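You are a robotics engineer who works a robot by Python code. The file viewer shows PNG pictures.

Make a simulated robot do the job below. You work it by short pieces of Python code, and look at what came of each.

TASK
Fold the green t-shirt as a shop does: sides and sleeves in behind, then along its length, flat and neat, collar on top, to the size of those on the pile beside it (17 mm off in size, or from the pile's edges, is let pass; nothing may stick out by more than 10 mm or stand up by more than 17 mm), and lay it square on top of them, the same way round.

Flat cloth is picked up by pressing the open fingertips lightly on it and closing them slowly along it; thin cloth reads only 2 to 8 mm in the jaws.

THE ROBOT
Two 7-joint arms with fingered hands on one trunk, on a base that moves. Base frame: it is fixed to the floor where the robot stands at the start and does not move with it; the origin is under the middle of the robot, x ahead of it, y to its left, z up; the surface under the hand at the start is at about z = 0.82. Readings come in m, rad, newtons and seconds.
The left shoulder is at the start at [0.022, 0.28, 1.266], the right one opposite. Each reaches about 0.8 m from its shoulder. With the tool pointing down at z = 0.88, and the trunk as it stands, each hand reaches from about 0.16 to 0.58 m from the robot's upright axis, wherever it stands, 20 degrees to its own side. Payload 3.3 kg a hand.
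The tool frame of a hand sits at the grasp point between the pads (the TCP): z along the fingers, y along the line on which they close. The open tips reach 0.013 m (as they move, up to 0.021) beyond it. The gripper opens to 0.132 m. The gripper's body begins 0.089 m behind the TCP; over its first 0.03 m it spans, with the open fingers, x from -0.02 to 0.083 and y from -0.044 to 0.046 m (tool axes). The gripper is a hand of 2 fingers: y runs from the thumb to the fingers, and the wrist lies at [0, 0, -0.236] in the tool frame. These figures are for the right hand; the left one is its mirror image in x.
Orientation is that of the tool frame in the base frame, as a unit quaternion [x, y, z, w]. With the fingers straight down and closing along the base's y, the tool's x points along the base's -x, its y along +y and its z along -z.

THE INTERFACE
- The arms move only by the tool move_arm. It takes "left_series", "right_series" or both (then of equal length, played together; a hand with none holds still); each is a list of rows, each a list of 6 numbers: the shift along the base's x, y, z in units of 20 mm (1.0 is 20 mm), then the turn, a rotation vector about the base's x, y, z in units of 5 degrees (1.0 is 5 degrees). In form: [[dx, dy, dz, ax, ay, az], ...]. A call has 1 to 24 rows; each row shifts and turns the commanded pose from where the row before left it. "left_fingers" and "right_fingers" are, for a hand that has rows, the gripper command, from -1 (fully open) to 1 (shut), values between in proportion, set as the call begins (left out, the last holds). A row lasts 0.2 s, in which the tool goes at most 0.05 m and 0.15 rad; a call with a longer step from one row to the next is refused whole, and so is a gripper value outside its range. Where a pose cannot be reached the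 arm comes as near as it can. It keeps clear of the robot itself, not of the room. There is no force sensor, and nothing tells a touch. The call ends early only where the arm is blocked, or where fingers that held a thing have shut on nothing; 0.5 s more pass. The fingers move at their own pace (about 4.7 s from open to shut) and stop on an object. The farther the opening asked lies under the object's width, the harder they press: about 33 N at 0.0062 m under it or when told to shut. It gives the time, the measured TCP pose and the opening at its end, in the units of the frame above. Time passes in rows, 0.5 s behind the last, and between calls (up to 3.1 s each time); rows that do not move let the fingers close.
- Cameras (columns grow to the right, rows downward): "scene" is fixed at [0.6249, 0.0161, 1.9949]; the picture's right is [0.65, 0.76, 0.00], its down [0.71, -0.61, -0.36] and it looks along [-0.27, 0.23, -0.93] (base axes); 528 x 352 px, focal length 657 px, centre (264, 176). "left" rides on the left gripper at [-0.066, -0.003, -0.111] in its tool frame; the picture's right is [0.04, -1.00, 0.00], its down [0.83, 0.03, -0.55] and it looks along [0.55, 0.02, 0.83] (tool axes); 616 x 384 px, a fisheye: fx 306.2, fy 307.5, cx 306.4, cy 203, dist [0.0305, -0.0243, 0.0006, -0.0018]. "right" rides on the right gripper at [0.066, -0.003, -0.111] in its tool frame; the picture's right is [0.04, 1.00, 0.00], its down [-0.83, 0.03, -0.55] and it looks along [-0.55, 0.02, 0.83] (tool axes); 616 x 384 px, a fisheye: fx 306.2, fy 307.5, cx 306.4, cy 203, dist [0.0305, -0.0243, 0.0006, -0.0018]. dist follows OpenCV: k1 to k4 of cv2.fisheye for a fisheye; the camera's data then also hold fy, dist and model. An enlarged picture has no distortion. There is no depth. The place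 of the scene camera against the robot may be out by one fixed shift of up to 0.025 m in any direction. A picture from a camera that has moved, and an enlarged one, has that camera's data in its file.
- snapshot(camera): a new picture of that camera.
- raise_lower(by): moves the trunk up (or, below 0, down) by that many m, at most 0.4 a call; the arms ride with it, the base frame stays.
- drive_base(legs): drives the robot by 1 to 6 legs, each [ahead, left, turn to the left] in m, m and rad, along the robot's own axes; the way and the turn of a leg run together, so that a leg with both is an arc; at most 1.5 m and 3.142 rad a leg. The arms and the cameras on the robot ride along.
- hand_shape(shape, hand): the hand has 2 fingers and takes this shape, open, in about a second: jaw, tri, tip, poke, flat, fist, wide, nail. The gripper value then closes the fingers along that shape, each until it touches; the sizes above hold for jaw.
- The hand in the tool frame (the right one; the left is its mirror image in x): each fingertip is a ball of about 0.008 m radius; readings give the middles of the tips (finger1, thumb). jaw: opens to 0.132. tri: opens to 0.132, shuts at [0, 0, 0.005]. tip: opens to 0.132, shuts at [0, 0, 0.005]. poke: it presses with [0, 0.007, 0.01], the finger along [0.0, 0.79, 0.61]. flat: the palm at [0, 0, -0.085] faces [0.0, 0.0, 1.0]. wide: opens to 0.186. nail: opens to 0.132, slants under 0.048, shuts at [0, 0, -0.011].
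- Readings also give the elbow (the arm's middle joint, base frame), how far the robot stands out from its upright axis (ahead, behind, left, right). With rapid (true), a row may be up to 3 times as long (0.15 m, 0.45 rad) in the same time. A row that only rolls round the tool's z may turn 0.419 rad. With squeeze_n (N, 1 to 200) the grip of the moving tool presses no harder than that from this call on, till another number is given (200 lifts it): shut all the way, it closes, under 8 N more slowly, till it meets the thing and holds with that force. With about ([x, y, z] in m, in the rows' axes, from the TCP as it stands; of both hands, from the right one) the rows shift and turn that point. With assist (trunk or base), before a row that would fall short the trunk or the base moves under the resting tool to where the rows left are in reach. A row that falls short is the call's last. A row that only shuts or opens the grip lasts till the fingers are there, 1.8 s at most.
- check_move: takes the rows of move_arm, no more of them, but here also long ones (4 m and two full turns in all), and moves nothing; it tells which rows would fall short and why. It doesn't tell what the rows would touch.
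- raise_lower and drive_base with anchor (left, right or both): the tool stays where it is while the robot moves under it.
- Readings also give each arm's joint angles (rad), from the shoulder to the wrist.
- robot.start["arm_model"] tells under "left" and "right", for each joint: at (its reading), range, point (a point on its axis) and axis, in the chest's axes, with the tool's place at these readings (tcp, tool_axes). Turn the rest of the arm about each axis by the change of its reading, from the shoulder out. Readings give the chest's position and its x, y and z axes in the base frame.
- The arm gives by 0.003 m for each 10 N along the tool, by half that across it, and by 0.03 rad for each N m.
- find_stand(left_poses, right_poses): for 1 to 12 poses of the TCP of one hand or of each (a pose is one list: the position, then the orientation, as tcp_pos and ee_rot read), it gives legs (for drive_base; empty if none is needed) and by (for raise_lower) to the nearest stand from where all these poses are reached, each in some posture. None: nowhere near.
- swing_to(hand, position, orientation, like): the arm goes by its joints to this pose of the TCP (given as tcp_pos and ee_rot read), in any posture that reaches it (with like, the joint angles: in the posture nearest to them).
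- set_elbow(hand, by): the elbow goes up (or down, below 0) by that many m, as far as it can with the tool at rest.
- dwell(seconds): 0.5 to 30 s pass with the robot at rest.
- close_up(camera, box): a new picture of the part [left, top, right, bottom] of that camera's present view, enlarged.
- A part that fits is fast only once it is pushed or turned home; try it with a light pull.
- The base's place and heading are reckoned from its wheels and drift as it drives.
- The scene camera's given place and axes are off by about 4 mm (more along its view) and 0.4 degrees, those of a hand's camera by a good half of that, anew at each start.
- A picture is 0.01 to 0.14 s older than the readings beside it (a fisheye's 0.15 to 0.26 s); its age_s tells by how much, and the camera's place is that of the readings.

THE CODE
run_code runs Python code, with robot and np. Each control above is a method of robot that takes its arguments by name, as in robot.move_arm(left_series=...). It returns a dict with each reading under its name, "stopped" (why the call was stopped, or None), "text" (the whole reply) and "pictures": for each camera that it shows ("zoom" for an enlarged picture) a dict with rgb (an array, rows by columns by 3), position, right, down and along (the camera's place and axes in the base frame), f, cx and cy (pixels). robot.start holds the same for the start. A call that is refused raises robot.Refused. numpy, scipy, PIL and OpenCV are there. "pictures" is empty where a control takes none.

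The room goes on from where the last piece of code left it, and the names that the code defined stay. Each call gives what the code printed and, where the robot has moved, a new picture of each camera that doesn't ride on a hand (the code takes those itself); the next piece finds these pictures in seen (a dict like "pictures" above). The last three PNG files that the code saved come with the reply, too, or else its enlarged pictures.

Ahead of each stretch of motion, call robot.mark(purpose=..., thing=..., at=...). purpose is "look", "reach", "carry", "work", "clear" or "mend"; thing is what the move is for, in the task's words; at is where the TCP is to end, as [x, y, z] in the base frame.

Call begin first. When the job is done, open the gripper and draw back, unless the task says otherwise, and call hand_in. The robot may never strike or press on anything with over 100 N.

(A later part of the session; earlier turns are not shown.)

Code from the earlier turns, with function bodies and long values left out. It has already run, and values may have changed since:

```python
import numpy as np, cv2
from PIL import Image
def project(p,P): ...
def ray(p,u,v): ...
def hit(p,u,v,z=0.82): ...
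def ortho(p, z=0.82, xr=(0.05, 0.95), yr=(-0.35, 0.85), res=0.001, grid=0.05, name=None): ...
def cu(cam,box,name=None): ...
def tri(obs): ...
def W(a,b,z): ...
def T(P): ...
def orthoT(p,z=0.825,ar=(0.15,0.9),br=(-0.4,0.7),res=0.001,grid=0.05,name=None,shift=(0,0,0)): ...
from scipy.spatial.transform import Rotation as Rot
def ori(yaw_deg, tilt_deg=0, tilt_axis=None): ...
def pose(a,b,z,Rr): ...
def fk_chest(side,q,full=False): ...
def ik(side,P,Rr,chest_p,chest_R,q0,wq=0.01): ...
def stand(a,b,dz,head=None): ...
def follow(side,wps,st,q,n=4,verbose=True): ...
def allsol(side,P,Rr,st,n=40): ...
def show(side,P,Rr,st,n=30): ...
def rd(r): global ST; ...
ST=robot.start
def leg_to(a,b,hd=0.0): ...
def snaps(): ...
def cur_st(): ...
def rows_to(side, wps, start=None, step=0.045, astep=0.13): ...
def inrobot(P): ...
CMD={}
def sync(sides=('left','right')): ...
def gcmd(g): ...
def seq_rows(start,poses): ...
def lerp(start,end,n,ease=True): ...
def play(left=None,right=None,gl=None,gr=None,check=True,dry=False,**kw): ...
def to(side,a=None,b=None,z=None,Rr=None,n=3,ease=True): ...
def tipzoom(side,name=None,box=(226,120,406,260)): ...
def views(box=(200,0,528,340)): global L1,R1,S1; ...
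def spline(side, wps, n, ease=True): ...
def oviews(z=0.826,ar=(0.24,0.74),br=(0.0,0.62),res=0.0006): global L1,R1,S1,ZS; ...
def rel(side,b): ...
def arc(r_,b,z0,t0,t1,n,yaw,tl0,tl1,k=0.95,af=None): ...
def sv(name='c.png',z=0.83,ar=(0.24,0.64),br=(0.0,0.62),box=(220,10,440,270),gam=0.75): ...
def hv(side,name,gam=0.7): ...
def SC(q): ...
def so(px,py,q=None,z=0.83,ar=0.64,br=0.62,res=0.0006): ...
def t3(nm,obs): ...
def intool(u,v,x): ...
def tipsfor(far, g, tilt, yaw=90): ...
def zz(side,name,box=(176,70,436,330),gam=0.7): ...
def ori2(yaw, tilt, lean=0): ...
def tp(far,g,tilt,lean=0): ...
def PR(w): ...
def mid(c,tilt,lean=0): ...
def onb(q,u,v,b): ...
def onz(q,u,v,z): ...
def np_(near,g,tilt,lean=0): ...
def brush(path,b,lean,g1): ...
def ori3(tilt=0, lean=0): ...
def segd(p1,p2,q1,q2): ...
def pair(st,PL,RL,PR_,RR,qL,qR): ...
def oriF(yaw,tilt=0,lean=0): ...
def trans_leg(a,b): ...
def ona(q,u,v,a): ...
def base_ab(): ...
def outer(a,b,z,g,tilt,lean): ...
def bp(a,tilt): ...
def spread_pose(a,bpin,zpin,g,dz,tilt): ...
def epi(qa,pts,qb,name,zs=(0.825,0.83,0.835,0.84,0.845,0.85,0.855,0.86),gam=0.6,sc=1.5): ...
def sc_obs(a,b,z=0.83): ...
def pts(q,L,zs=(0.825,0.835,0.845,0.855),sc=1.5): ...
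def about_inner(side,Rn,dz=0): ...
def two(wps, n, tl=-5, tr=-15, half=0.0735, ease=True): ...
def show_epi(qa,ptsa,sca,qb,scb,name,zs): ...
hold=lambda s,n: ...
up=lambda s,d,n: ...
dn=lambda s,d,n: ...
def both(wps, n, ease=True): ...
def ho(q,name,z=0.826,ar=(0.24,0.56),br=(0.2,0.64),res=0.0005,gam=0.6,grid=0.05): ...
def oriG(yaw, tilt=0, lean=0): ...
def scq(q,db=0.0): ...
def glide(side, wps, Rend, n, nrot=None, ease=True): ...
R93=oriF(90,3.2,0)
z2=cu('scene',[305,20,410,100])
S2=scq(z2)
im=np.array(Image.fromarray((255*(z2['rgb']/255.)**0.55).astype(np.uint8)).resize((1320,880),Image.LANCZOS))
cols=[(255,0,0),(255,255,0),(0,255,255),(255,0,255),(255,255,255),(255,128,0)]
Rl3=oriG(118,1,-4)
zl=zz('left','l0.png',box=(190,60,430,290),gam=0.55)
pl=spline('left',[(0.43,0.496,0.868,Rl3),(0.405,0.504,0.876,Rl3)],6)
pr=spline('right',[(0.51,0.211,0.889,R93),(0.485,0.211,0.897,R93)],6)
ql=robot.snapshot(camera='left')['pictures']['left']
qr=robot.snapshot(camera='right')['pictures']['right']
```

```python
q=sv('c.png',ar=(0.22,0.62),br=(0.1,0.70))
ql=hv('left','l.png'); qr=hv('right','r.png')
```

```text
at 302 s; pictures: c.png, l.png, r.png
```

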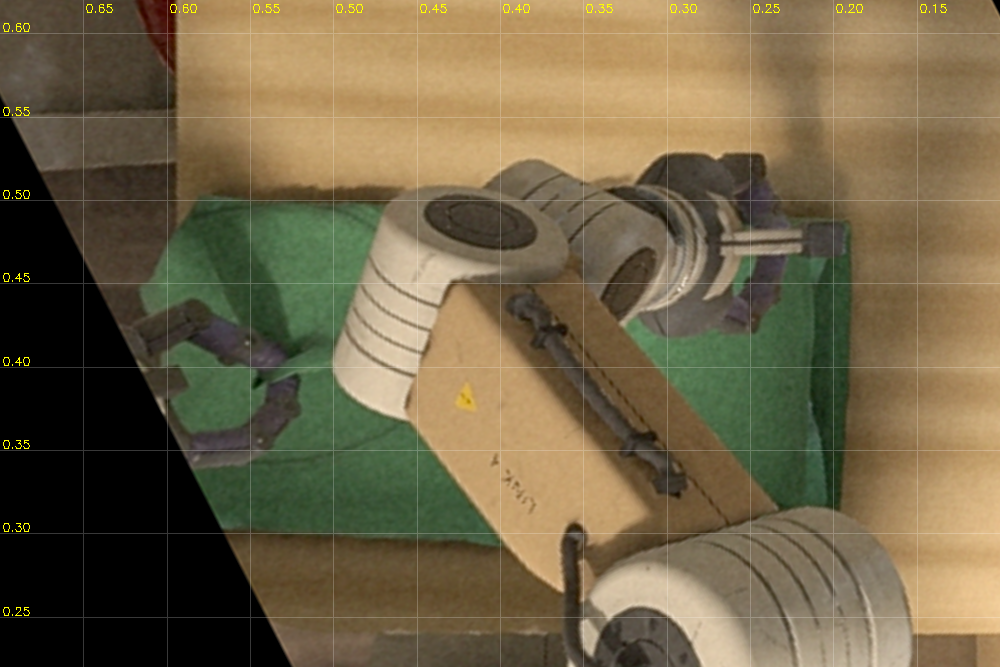

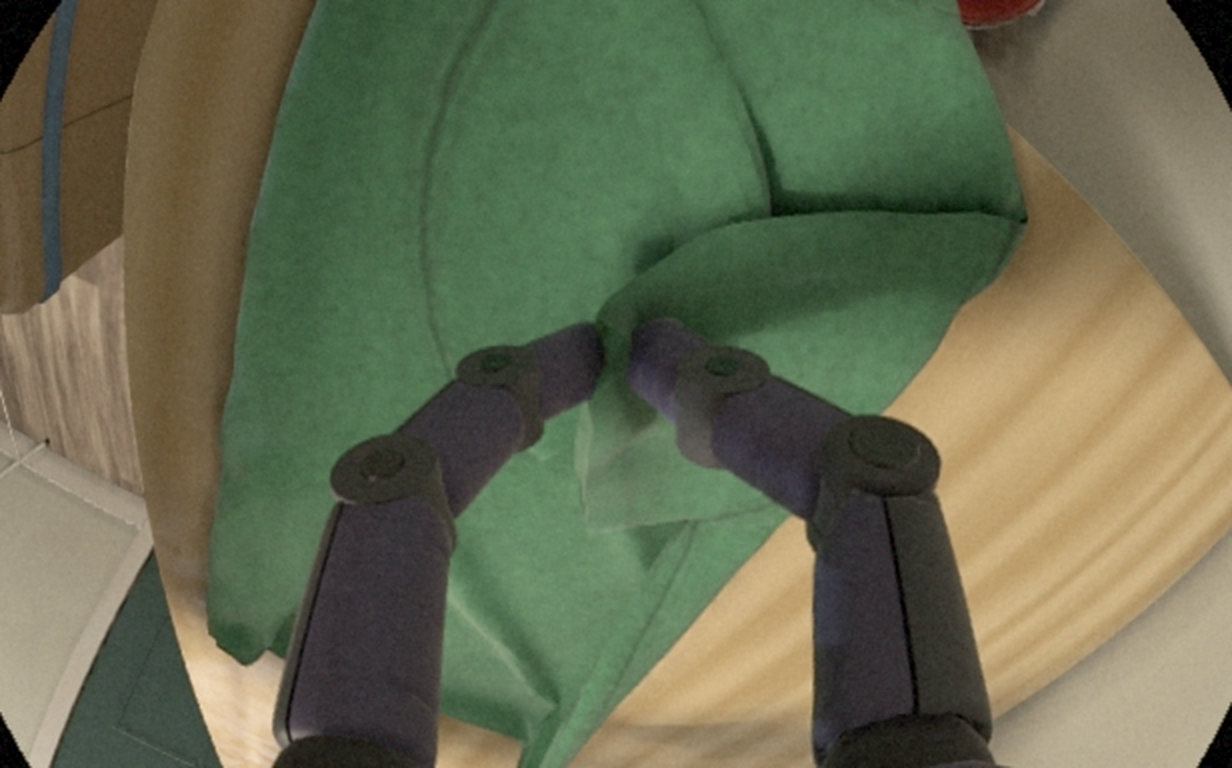

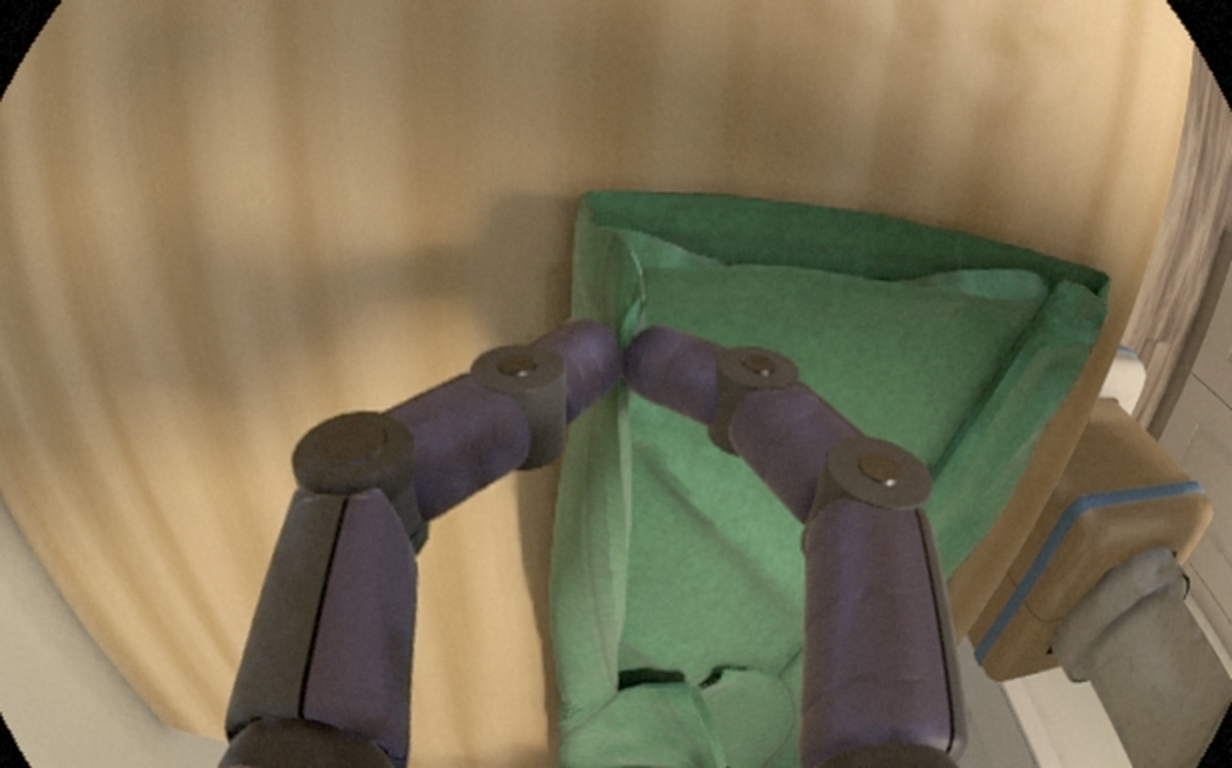

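```python
robot.mark(purpose='work',thing='fold the far side and sleeve in',at=W(0.37,0.52,0.856).tolist())
L=glide('left',[(0.388,0.512,0.869),(0.370,0.520,0.856)],Rl3,7)
R=glide('right',[(0.445,0.211,0.891),(0.398,0.212,0.862)],R93,7)
play(L,R)
ql=hv('left','l.png'); qr=hv('right','r.png'); q=sv('c.png',ar=(0.22,0.62),br=(0.1,0.70))
```

```text
left abz [0.3701 0.5208 0.8557] gap 0.0 z-> [ 0.02 -0.07 -1.  ] y-> [-0.88 -0.47  0.02] q [ 1.74  0.04 -1.98  1.89 -1.08 -0.02  0.74] elbow [0.38 0.73 1.25]
right abz [0.3981 0.2116 0.8621] gap 0.0024 z-> [-0.05  0.   -1.  ] y-> [-1.   -0.    0.05] q [ 1.78  0.59 -2.04  2.01 -1.19  0.04 -0.19] elbow [0.35 0.04 1.25]
base [0.0615 0.4632] head 0.56 chest [0.074 0.458 1.212] t 304.3
  left meas-cmd [ 0.0001  0.0008 -0.0003] tips [[0.3645, 0.5171, 0.8502], [0.3778, 0.5246, 0.8503]] tool [[0.0003, 0.0066, 0.0057], [-0.0001, -0.0087, 0.0052]]
  right meas-cmd [ 0.0001 -0.0004  0.0001] tips [[0.3862, 0.2122, 0.859], [0.4029, 0.2116, 0.8583]] tool [[-0.0007, 0.0117, 0.0037], [0.0, -0.005, 0.0035]]
at 307 s; pictures: scene, l.png, r.png, c.png
```

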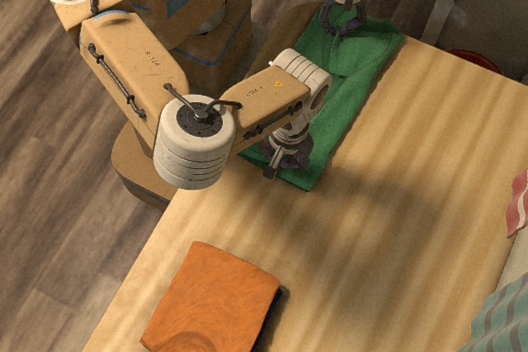

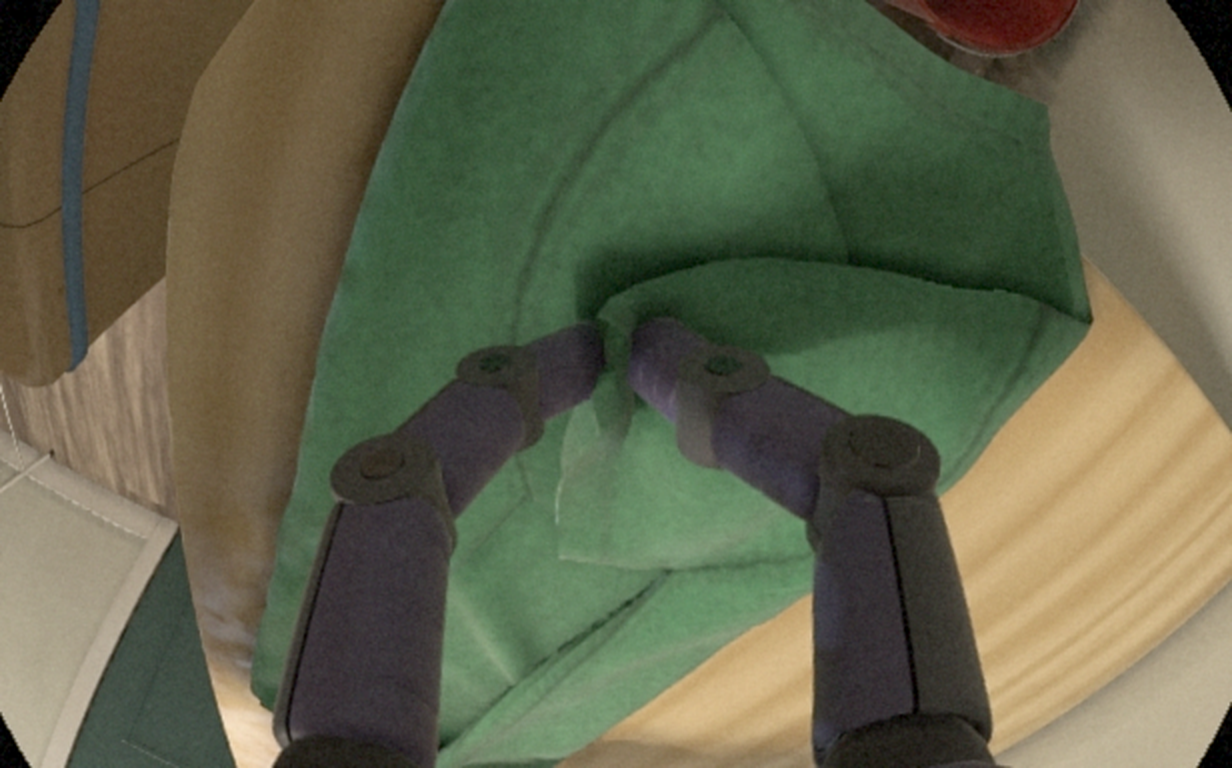

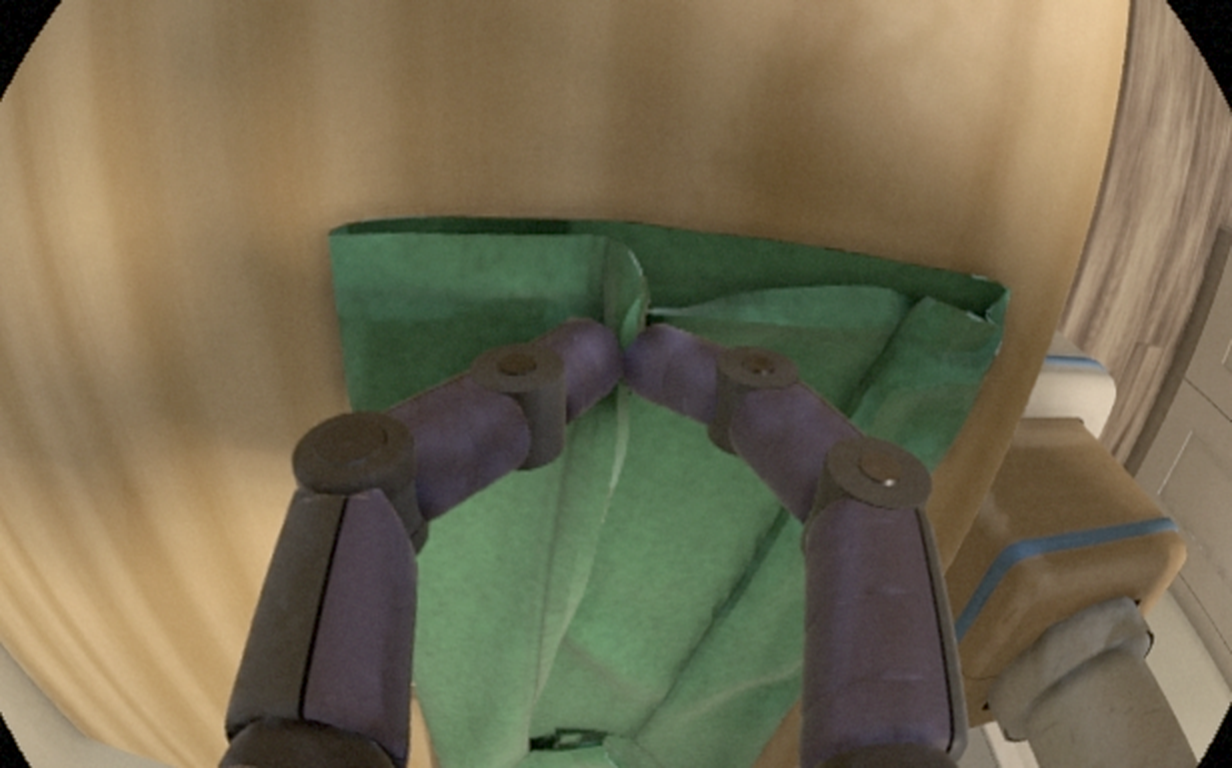

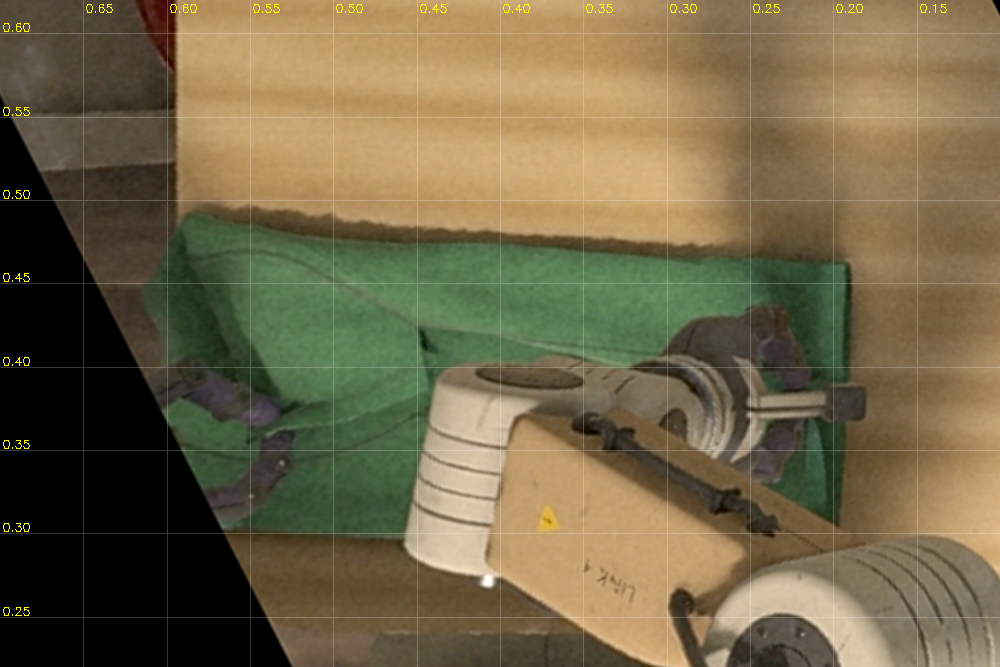

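```python
robot.mark(purpose='work',thing='fold the far side and sleeve in',at=W(0.366,0.522,0.847).tolist())
L=glide('left',[(0.366,0.522,0.847)],Rl3,4)
R=glide('right',[(0.384,0.212,0.851),(0.375,0.212,0.842)],R93,4)
play(L,R)
ql=hv('left','l.png'); qr=hv('right','r.png'); q=sv('c.png',ar=(0.22,0.62),br=(0.1,0.70))
```

```text
left abz [0.3662 0.5233 0.8463] gap 0.0 z-> [ 0.02 -0.07 -1.  ] y-> [-0.88 -0.47  0.02] q [ 1.72  0.04 -1.99  1.9  -1.07 -0.05  0.74] elbow [0.38 0.73 1.24]
right abz [0.3746 0.2118 0.8424] gap 0.0024 z-> [-0.05  0.   -1.  ] y-> [-1.   -0.    0.05] q [ 1.72  0.61 -2.05  2.08 -1.17 -0.05 -0.14] elbow [0.35 0.04 1.23]
base [0.0615 0.4632] head 0.56 chest [0.075 0.458 1.212] t 308.4
  left meas-cmd [ 0.0002  0.0013 -0.0007] tips [[0.3606, 0.5195, 0.8408], [0.374, 0.527, 0.8409]] tool [[0.0003, 0.0066, 0.0057], [-0.0001, -0.0087, 0.0052]]
  right meas-cmd [-0.0004 -0.0002  0.0004] tips [[0.3627, 0.2125, 0.8393], [0.3794, 0.2118, 0.8386]] tool [[-0.0007, 0.0117, 0.0037], [0.0, -0.005, 0.0035]]
at 309 s; pictures: scene, l.png, r.png, c.png
```

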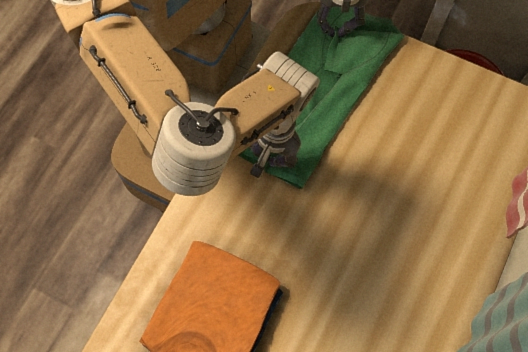

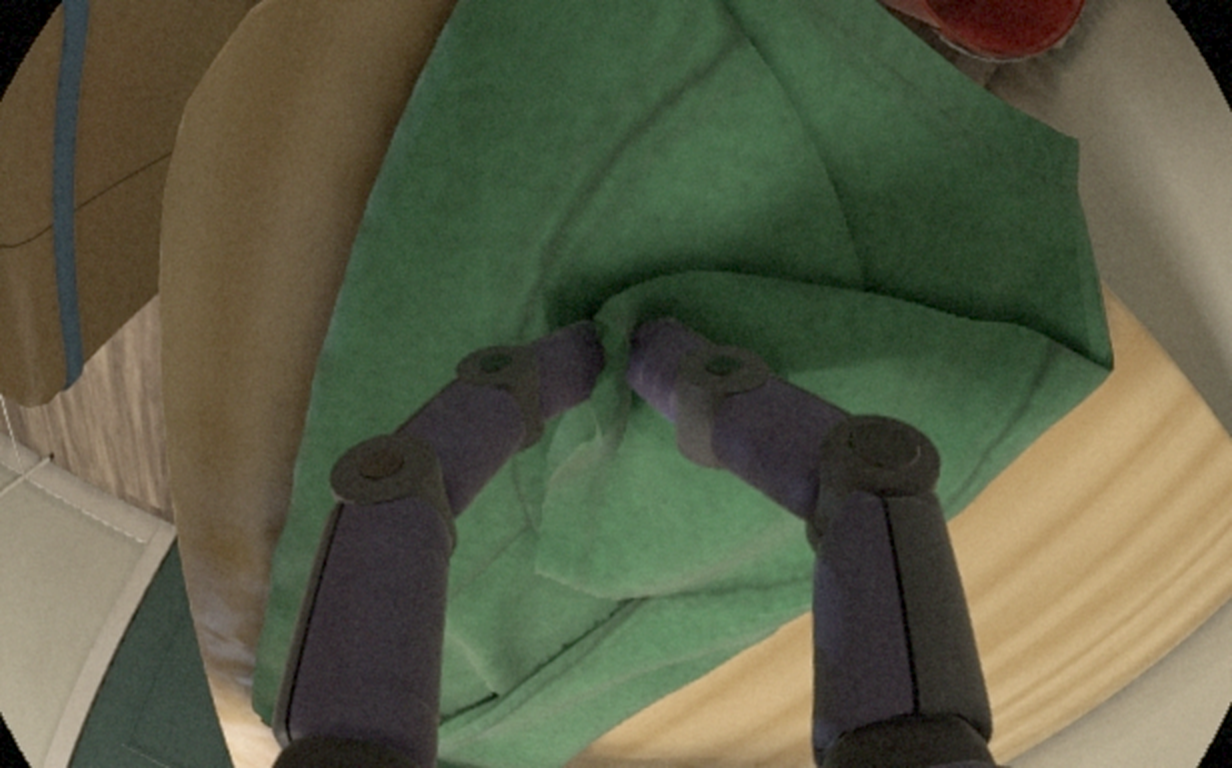

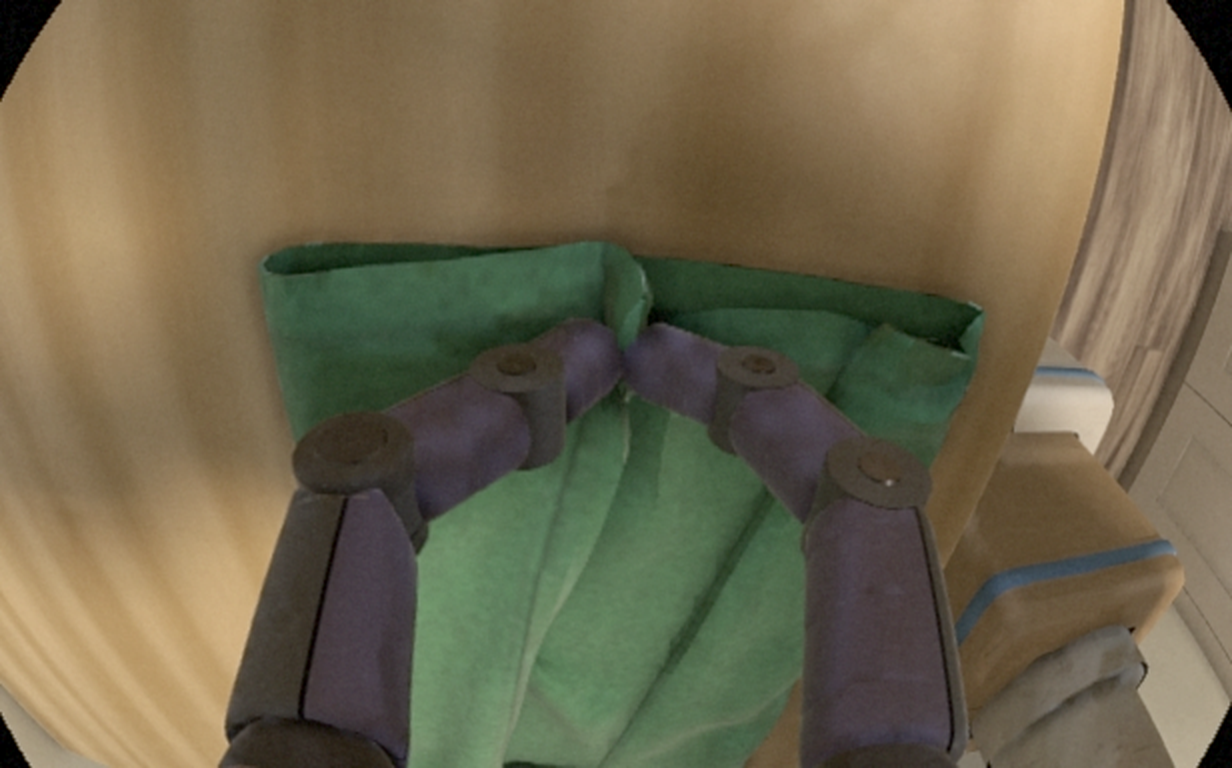

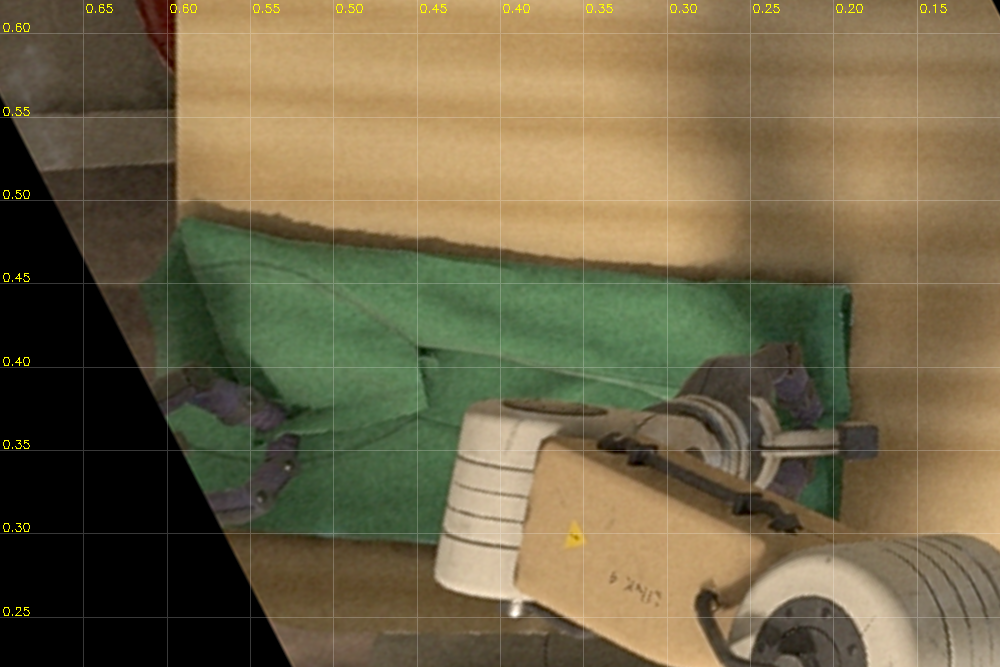

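```python
ho(qr,'a.png',z=0.828,ar=(0.24,0.52),br=(0.14,0.50)); ho(ql,'b.png',z=0.830,ar=(0.26,0.54),br=(0.30,0.66))
```

```text
at 309 s; pictures: a.png, b.png
```

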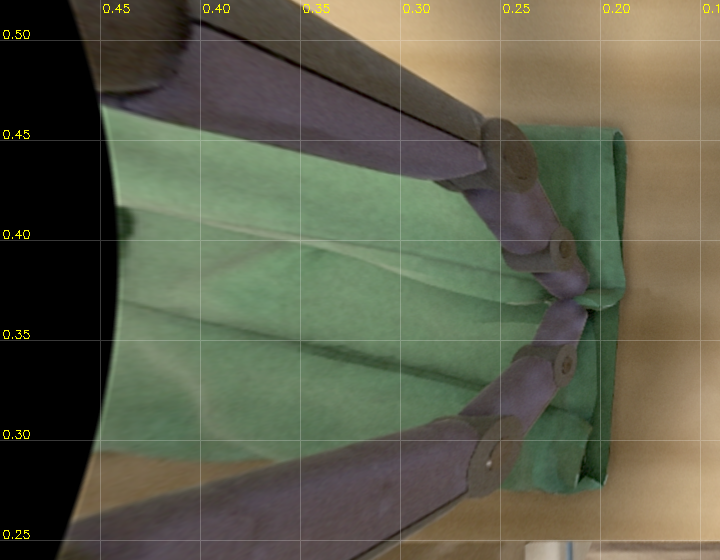

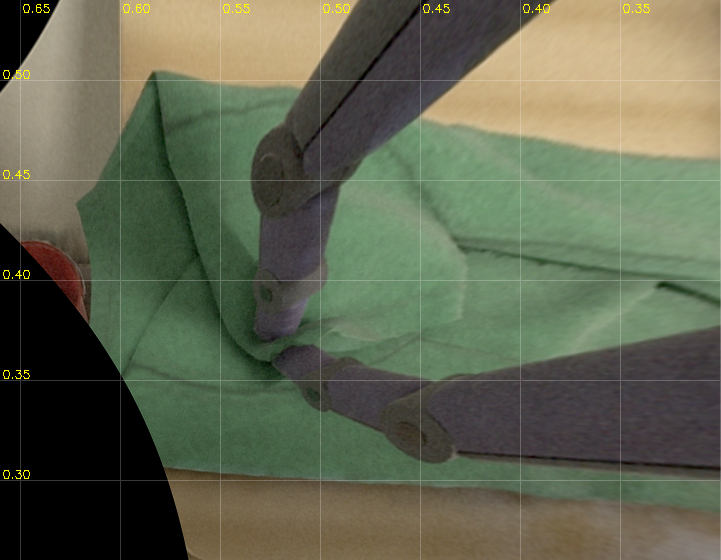

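```python
robot.mark(purpose='clear',thing='far side and sleeve',at=W(0.357,0.517,0.875).tolist())
L=glide('left',[(0.362,0.520,0.849),(0.358,0.518,0.853)],Rl3,4,ease=False)
R=glide('right',[(0.370,0.212,0.844),(0.366,0.212,0.847)],R93,4,ease=False)
play(L,R,gl=0.022,gr=0.024)
L=glide('left',[(0.356,0.517,0.875)],Rl3,3)
R=glide('right',[(0.362,0.212,0.872)],R93,3)
play(L,R)
ql=hv('left','l.png'); qr=hv('right','r.png'); q=sv('c.png',ar=(0.22,0.62),br=(0.1,0.70))
```

```text
left abz [0.3586 0.5199 0.8527] gap 0.0238 z-> [ 0.02 -0.07 -1.  ] y-> [-0.88 -0.47  0.02] q [ 1.73  0.03 -1.97  1.93 -1.09 -0.05  0.78] elbow [0.38 0.72 1.24]
right abz [0.3661 0.2115 0.8473] gap 0.0192 z-> [-0.05  0.   -1.  ] y-> [-1.   -0.    0.05] q [ 1.73  0.62 -2.05  2.13 -1.18 -0.06 -0.1 ] elbow [0.34 0.03 1.24]
base [0.0615 0.4632] head 0.56 chest [0.074 0.458 1.212] t 310.0
  left meas-cmd [ 0.0006  0.0019 -0.0003] tips [[0.3406, 0.5101, 0.8483], [0.3766, 0.5288, 0.8485]] tool [[-0.0001, 0.0204, 0.0048], [0.0003, -0.0201, 0.0039]]
  right meas-cmd [ 0.0001 -0.0005  0.0003] tips [[0.3591, 0.2117, 0.8478], [0.3777, 0.2122, 0.8457]] tool [[-0.0002, 0.007, -0.0001], [-0.0007, -0.0116, 0.001]]
left abz [0.3566 0.5187 0.8742] gap 0.0235 z-> [ 0.02 -0.07 -1.  ] y-> [-0.88 -0.47  0.02] q [ 1.78  0.04 -1.93  1.97 -1.12 -0.    0.82] elbow [0.38 0.73 1.26]
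right abz [0.3619 0.2117 0.8719] gap 0.0257 z-> [-0.05  0.   -1.  ] y-> [-1.   -0.    0.05] q [ 1.79  0.64 -2.01  2.19 -1.22 -0.   -0.05] elbow [0.34 0.03 1.25]
base [0.0615 0.4632] head 0.56 chest [0.074 0.458 1.212] t 311.3
  left meas-cmd [ 0.0006  0.0017 -0.0008] tips [[0.3401, 0.509, 0.8691], [0.3729, 0.5278, 0.87]] tool [[0.0005, 0.019, 0.0055], [-0.0007, -0.0188, 0.0038]]
  right meas-cmd [-0.0001 -0.0003 -0.0001] tips [[0.3419, 0.2114, 0.8682], [0.3825, 0.2119, 0.8669]] tool [[0.0002, 0.0198, 0.0048], [-0.0001, -0.0208, 0.0039]]
at 311 s; pictures: scene, l.png, r.png, c.png
```

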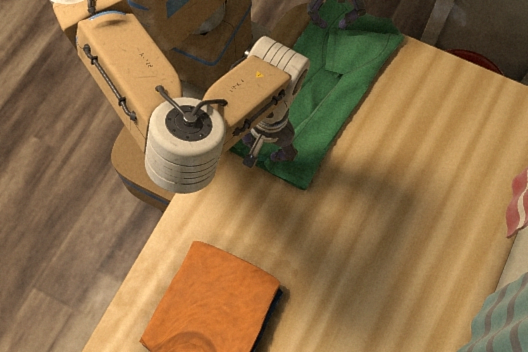

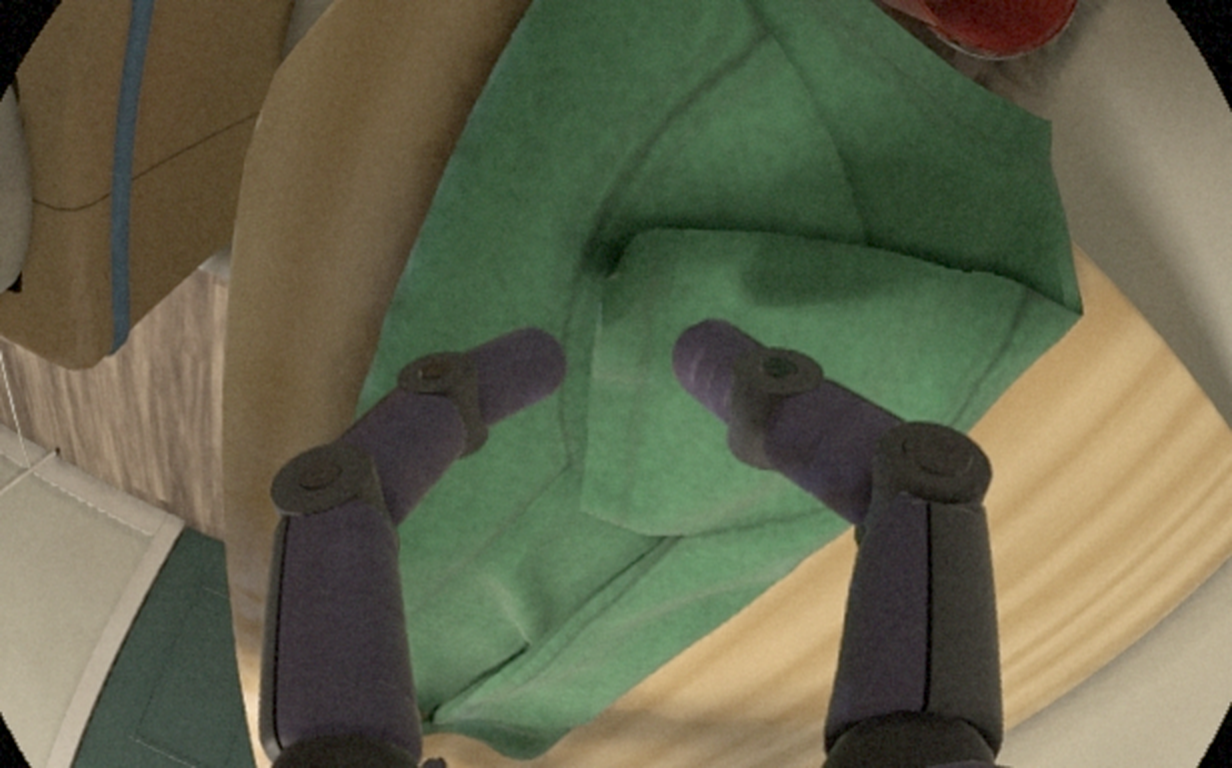

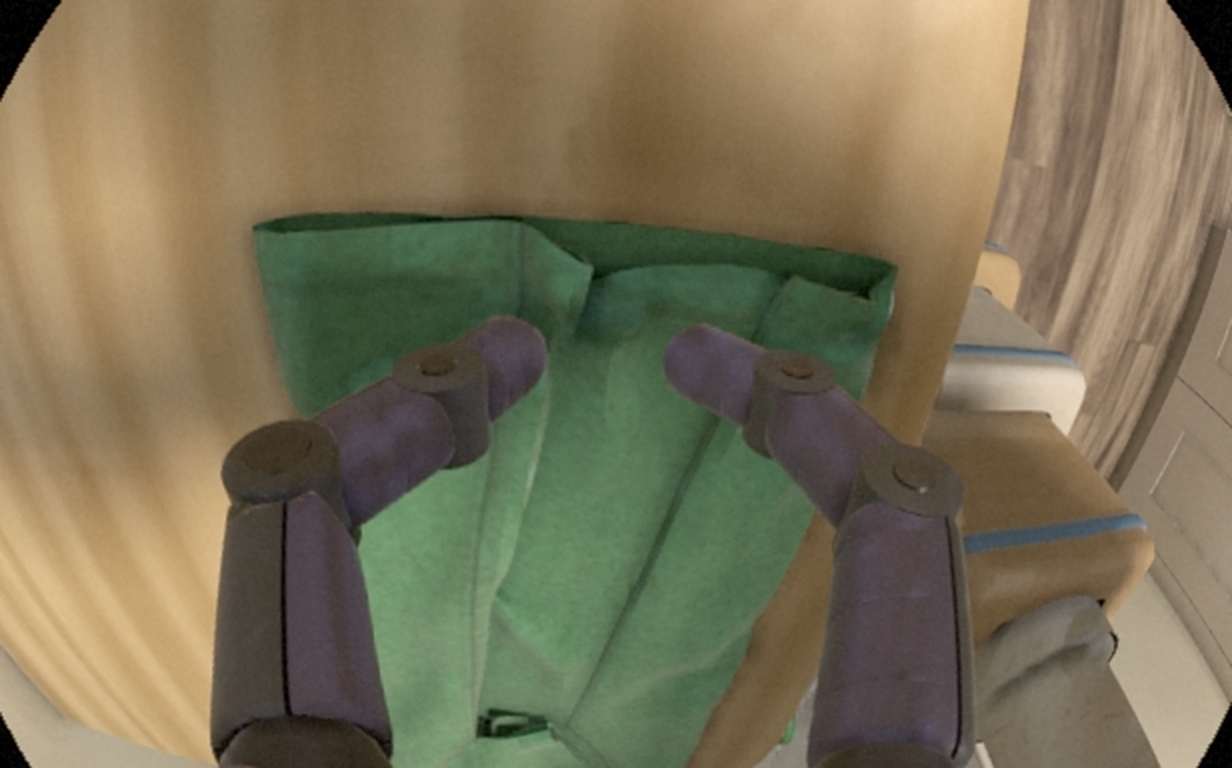

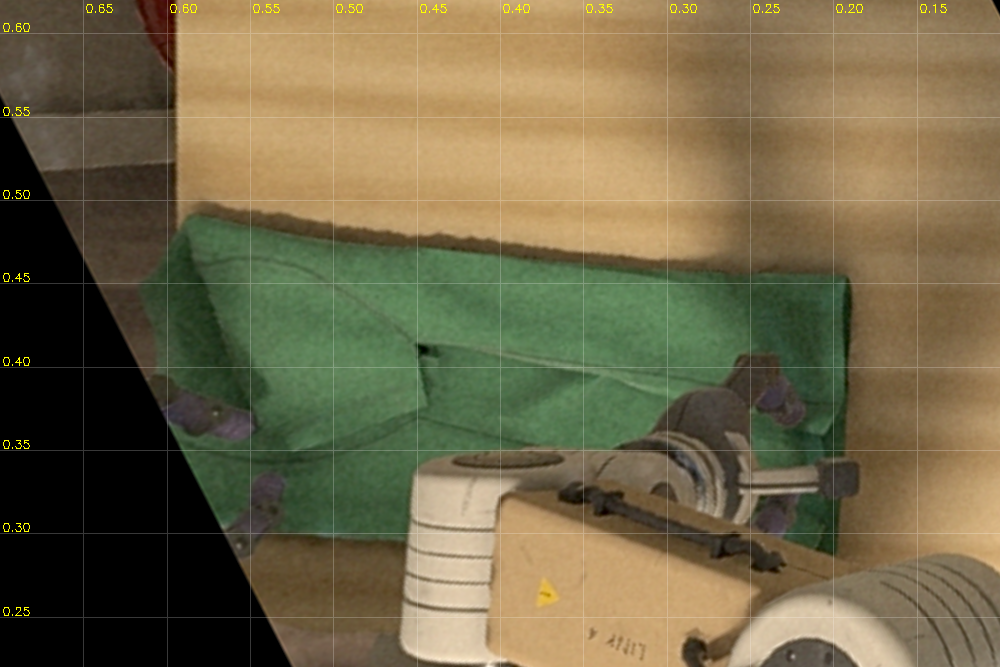

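```python
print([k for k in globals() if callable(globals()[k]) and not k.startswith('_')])
robot.mark(purpose='reach',thing='press the side folds of the green t-shirt',at=W(0.40,0.54,0.862).tolist())
Rl4=oriG(84.5,0,0); Rr4=oriG(85,0,0)
L=glide('left',[(0.378,0.528,0.880),(0.400,0.540,0.866)],Rl4,13)
R=glide('right',[(0.364,0.24,0.876),(0.367,0.262,0.862)],Rr4,13)
play(L,R,gl=0.110,gr=0.110)
ql=hv('left','l.png'); qr=hv('right','r.png'); ho(ql,'b.png',z=0.828,ar=(0.26,0.54),br=(0.36,0.70))
```

```text
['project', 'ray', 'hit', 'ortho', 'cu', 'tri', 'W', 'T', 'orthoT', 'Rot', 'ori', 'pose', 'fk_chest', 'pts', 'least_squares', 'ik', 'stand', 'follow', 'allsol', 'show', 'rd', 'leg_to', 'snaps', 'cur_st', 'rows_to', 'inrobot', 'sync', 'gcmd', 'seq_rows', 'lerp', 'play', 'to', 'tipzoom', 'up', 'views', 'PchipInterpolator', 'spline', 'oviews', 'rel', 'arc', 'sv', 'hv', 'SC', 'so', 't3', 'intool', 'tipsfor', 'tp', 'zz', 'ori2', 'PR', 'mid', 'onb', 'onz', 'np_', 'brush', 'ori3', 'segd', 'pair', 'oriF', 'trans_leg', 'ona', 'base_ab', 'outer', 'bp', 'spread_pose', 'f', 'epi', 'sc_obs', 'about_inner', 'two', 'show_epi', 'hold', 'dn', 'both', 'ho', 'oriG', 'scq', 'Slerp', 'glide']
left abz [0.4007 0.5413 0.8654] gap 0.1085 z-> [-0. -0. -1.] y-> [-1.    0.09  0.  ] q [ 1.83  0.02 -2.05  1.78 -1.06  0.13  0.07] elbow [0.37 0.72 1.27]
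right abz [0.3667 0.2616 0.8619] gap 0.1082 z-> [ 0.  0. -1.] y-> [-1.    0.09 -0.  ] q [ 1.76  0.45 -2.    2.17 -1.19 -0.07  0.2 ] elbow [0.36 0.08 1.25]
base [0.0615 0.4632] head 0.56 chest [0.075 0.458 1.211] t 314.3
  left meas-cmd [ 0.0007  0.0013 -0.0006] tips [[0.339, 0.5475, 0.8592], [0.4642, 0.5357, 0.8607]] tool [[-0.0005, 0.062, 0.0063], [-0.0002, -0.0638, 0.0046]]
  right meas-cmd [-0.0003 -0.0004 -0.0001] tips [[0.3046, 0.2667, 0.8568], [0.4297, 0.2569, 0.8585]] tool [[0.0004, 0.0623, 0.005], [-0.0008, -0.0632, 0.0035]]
at 314 s; pictures: scene, l.png, r.png, b.png
```

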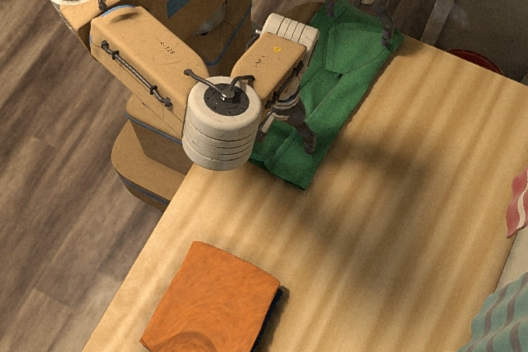

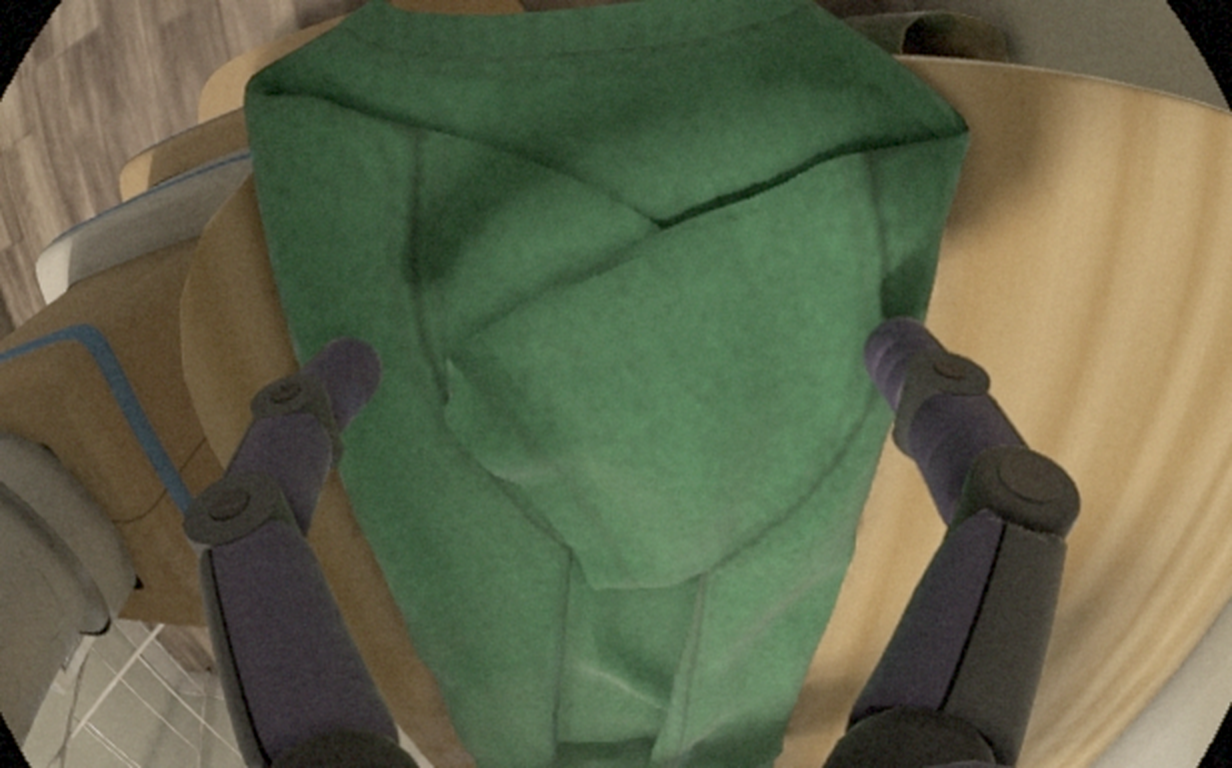

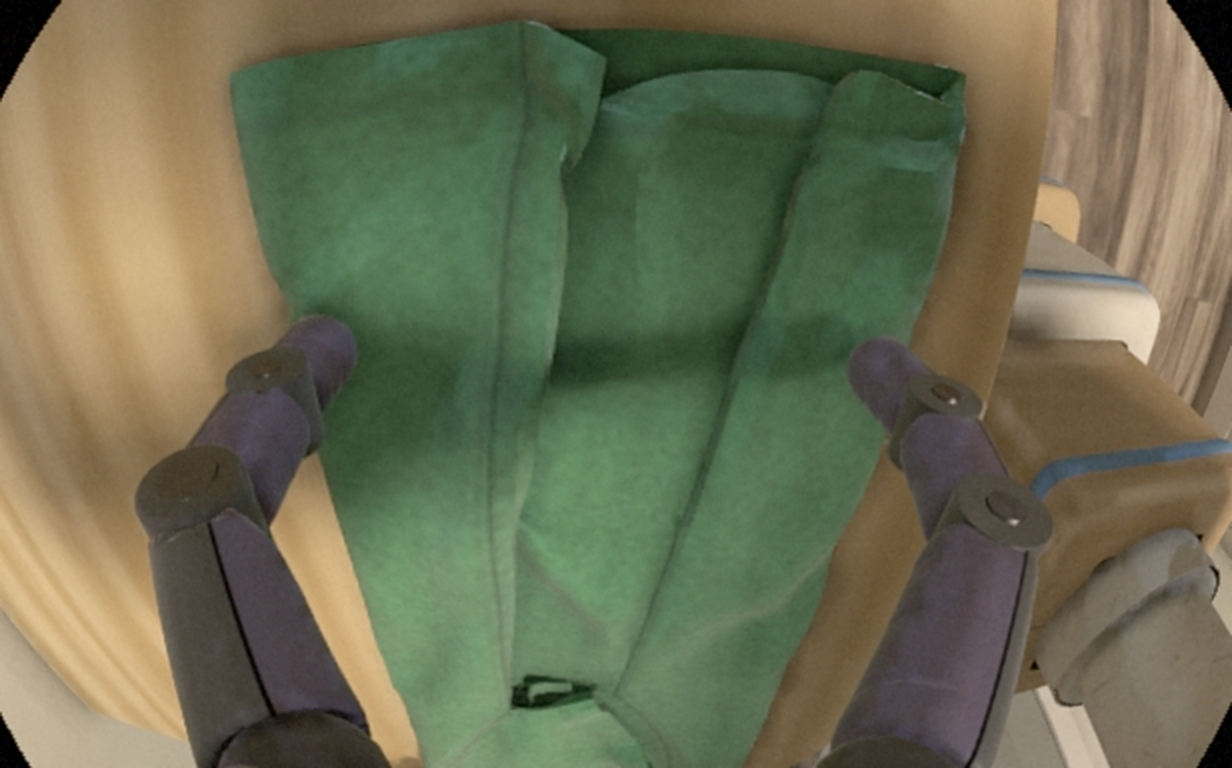

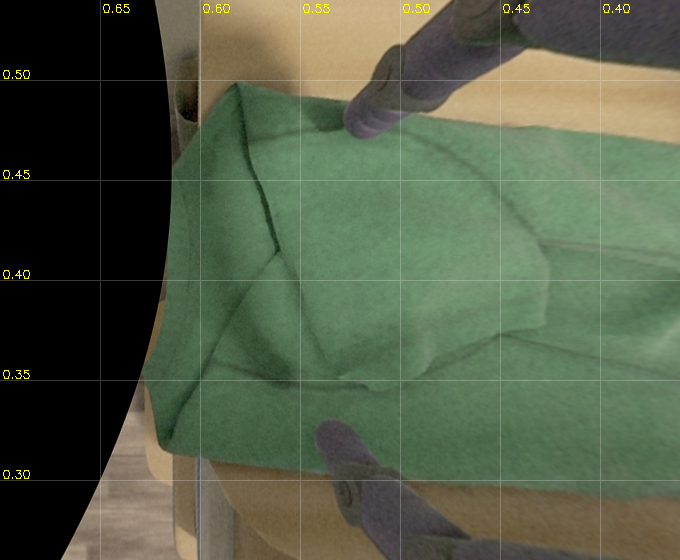

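```python
robot.mark(purpose='work',thing='press the side folds and slide the green t-shirt square',at=W(0.40,0.54,0.837).tolist())
Rl4=oriG(84.5,0.7,0); Rr4=oriG(85,0.75,0)
L=glide('left',[(0.398,0.540,0.8375)],Rl4,5)
R=glide('right',[(0.366,0.262,0.8360)],Rr4,5)
play(L,R)
ql=hv('left','l.png'); qr=hv('right','r.png')
```

```text
left abz [0.3981 0.5416 0.8376] gap 0.1085 z-> [-0.01 -0.   -1.  ] y-> [-1.    0.09  0.01] q [ 1.75  0.   -2.09  1.73 -1.03  0.09  0.04] elbow [0.38 0.72 1.25]
right abz [0.366  0.2613 0.8371] gap 0.1082 z-> [-0.01 -0.   -1.  ] y-> [-1.    0.09  0.01] q [ 1.69  0.44 -2.03  2.12 -1.17 -0.13  0.15] elbow [0.37 0.08 1.23]
base [0.0615 0.4632] head 0.56 chest [0.074 0.458 1.211] t 315.8
  left meas-cmd [0.0001 0.0016 0.0001] tips [[0.3363, 0.5478, 0.832], [0.4616, 0.536, 0.8323]] tool [[-0.0005, 0.062, 0.0063], [-0.0002, -0.0638, 0.0046]]
  right meas-cmd [ 0.     -0.0007  0.0011] tips [[0.3024, 0.2669, 0.8326], [0.429, 0.2566, 0.8332]] tool [[0.0001, 0.0639, 0.0049], [-0.0008, -0.0632, 0.0035]]
at 316 s; pictures: scene, l.png, r.png
```

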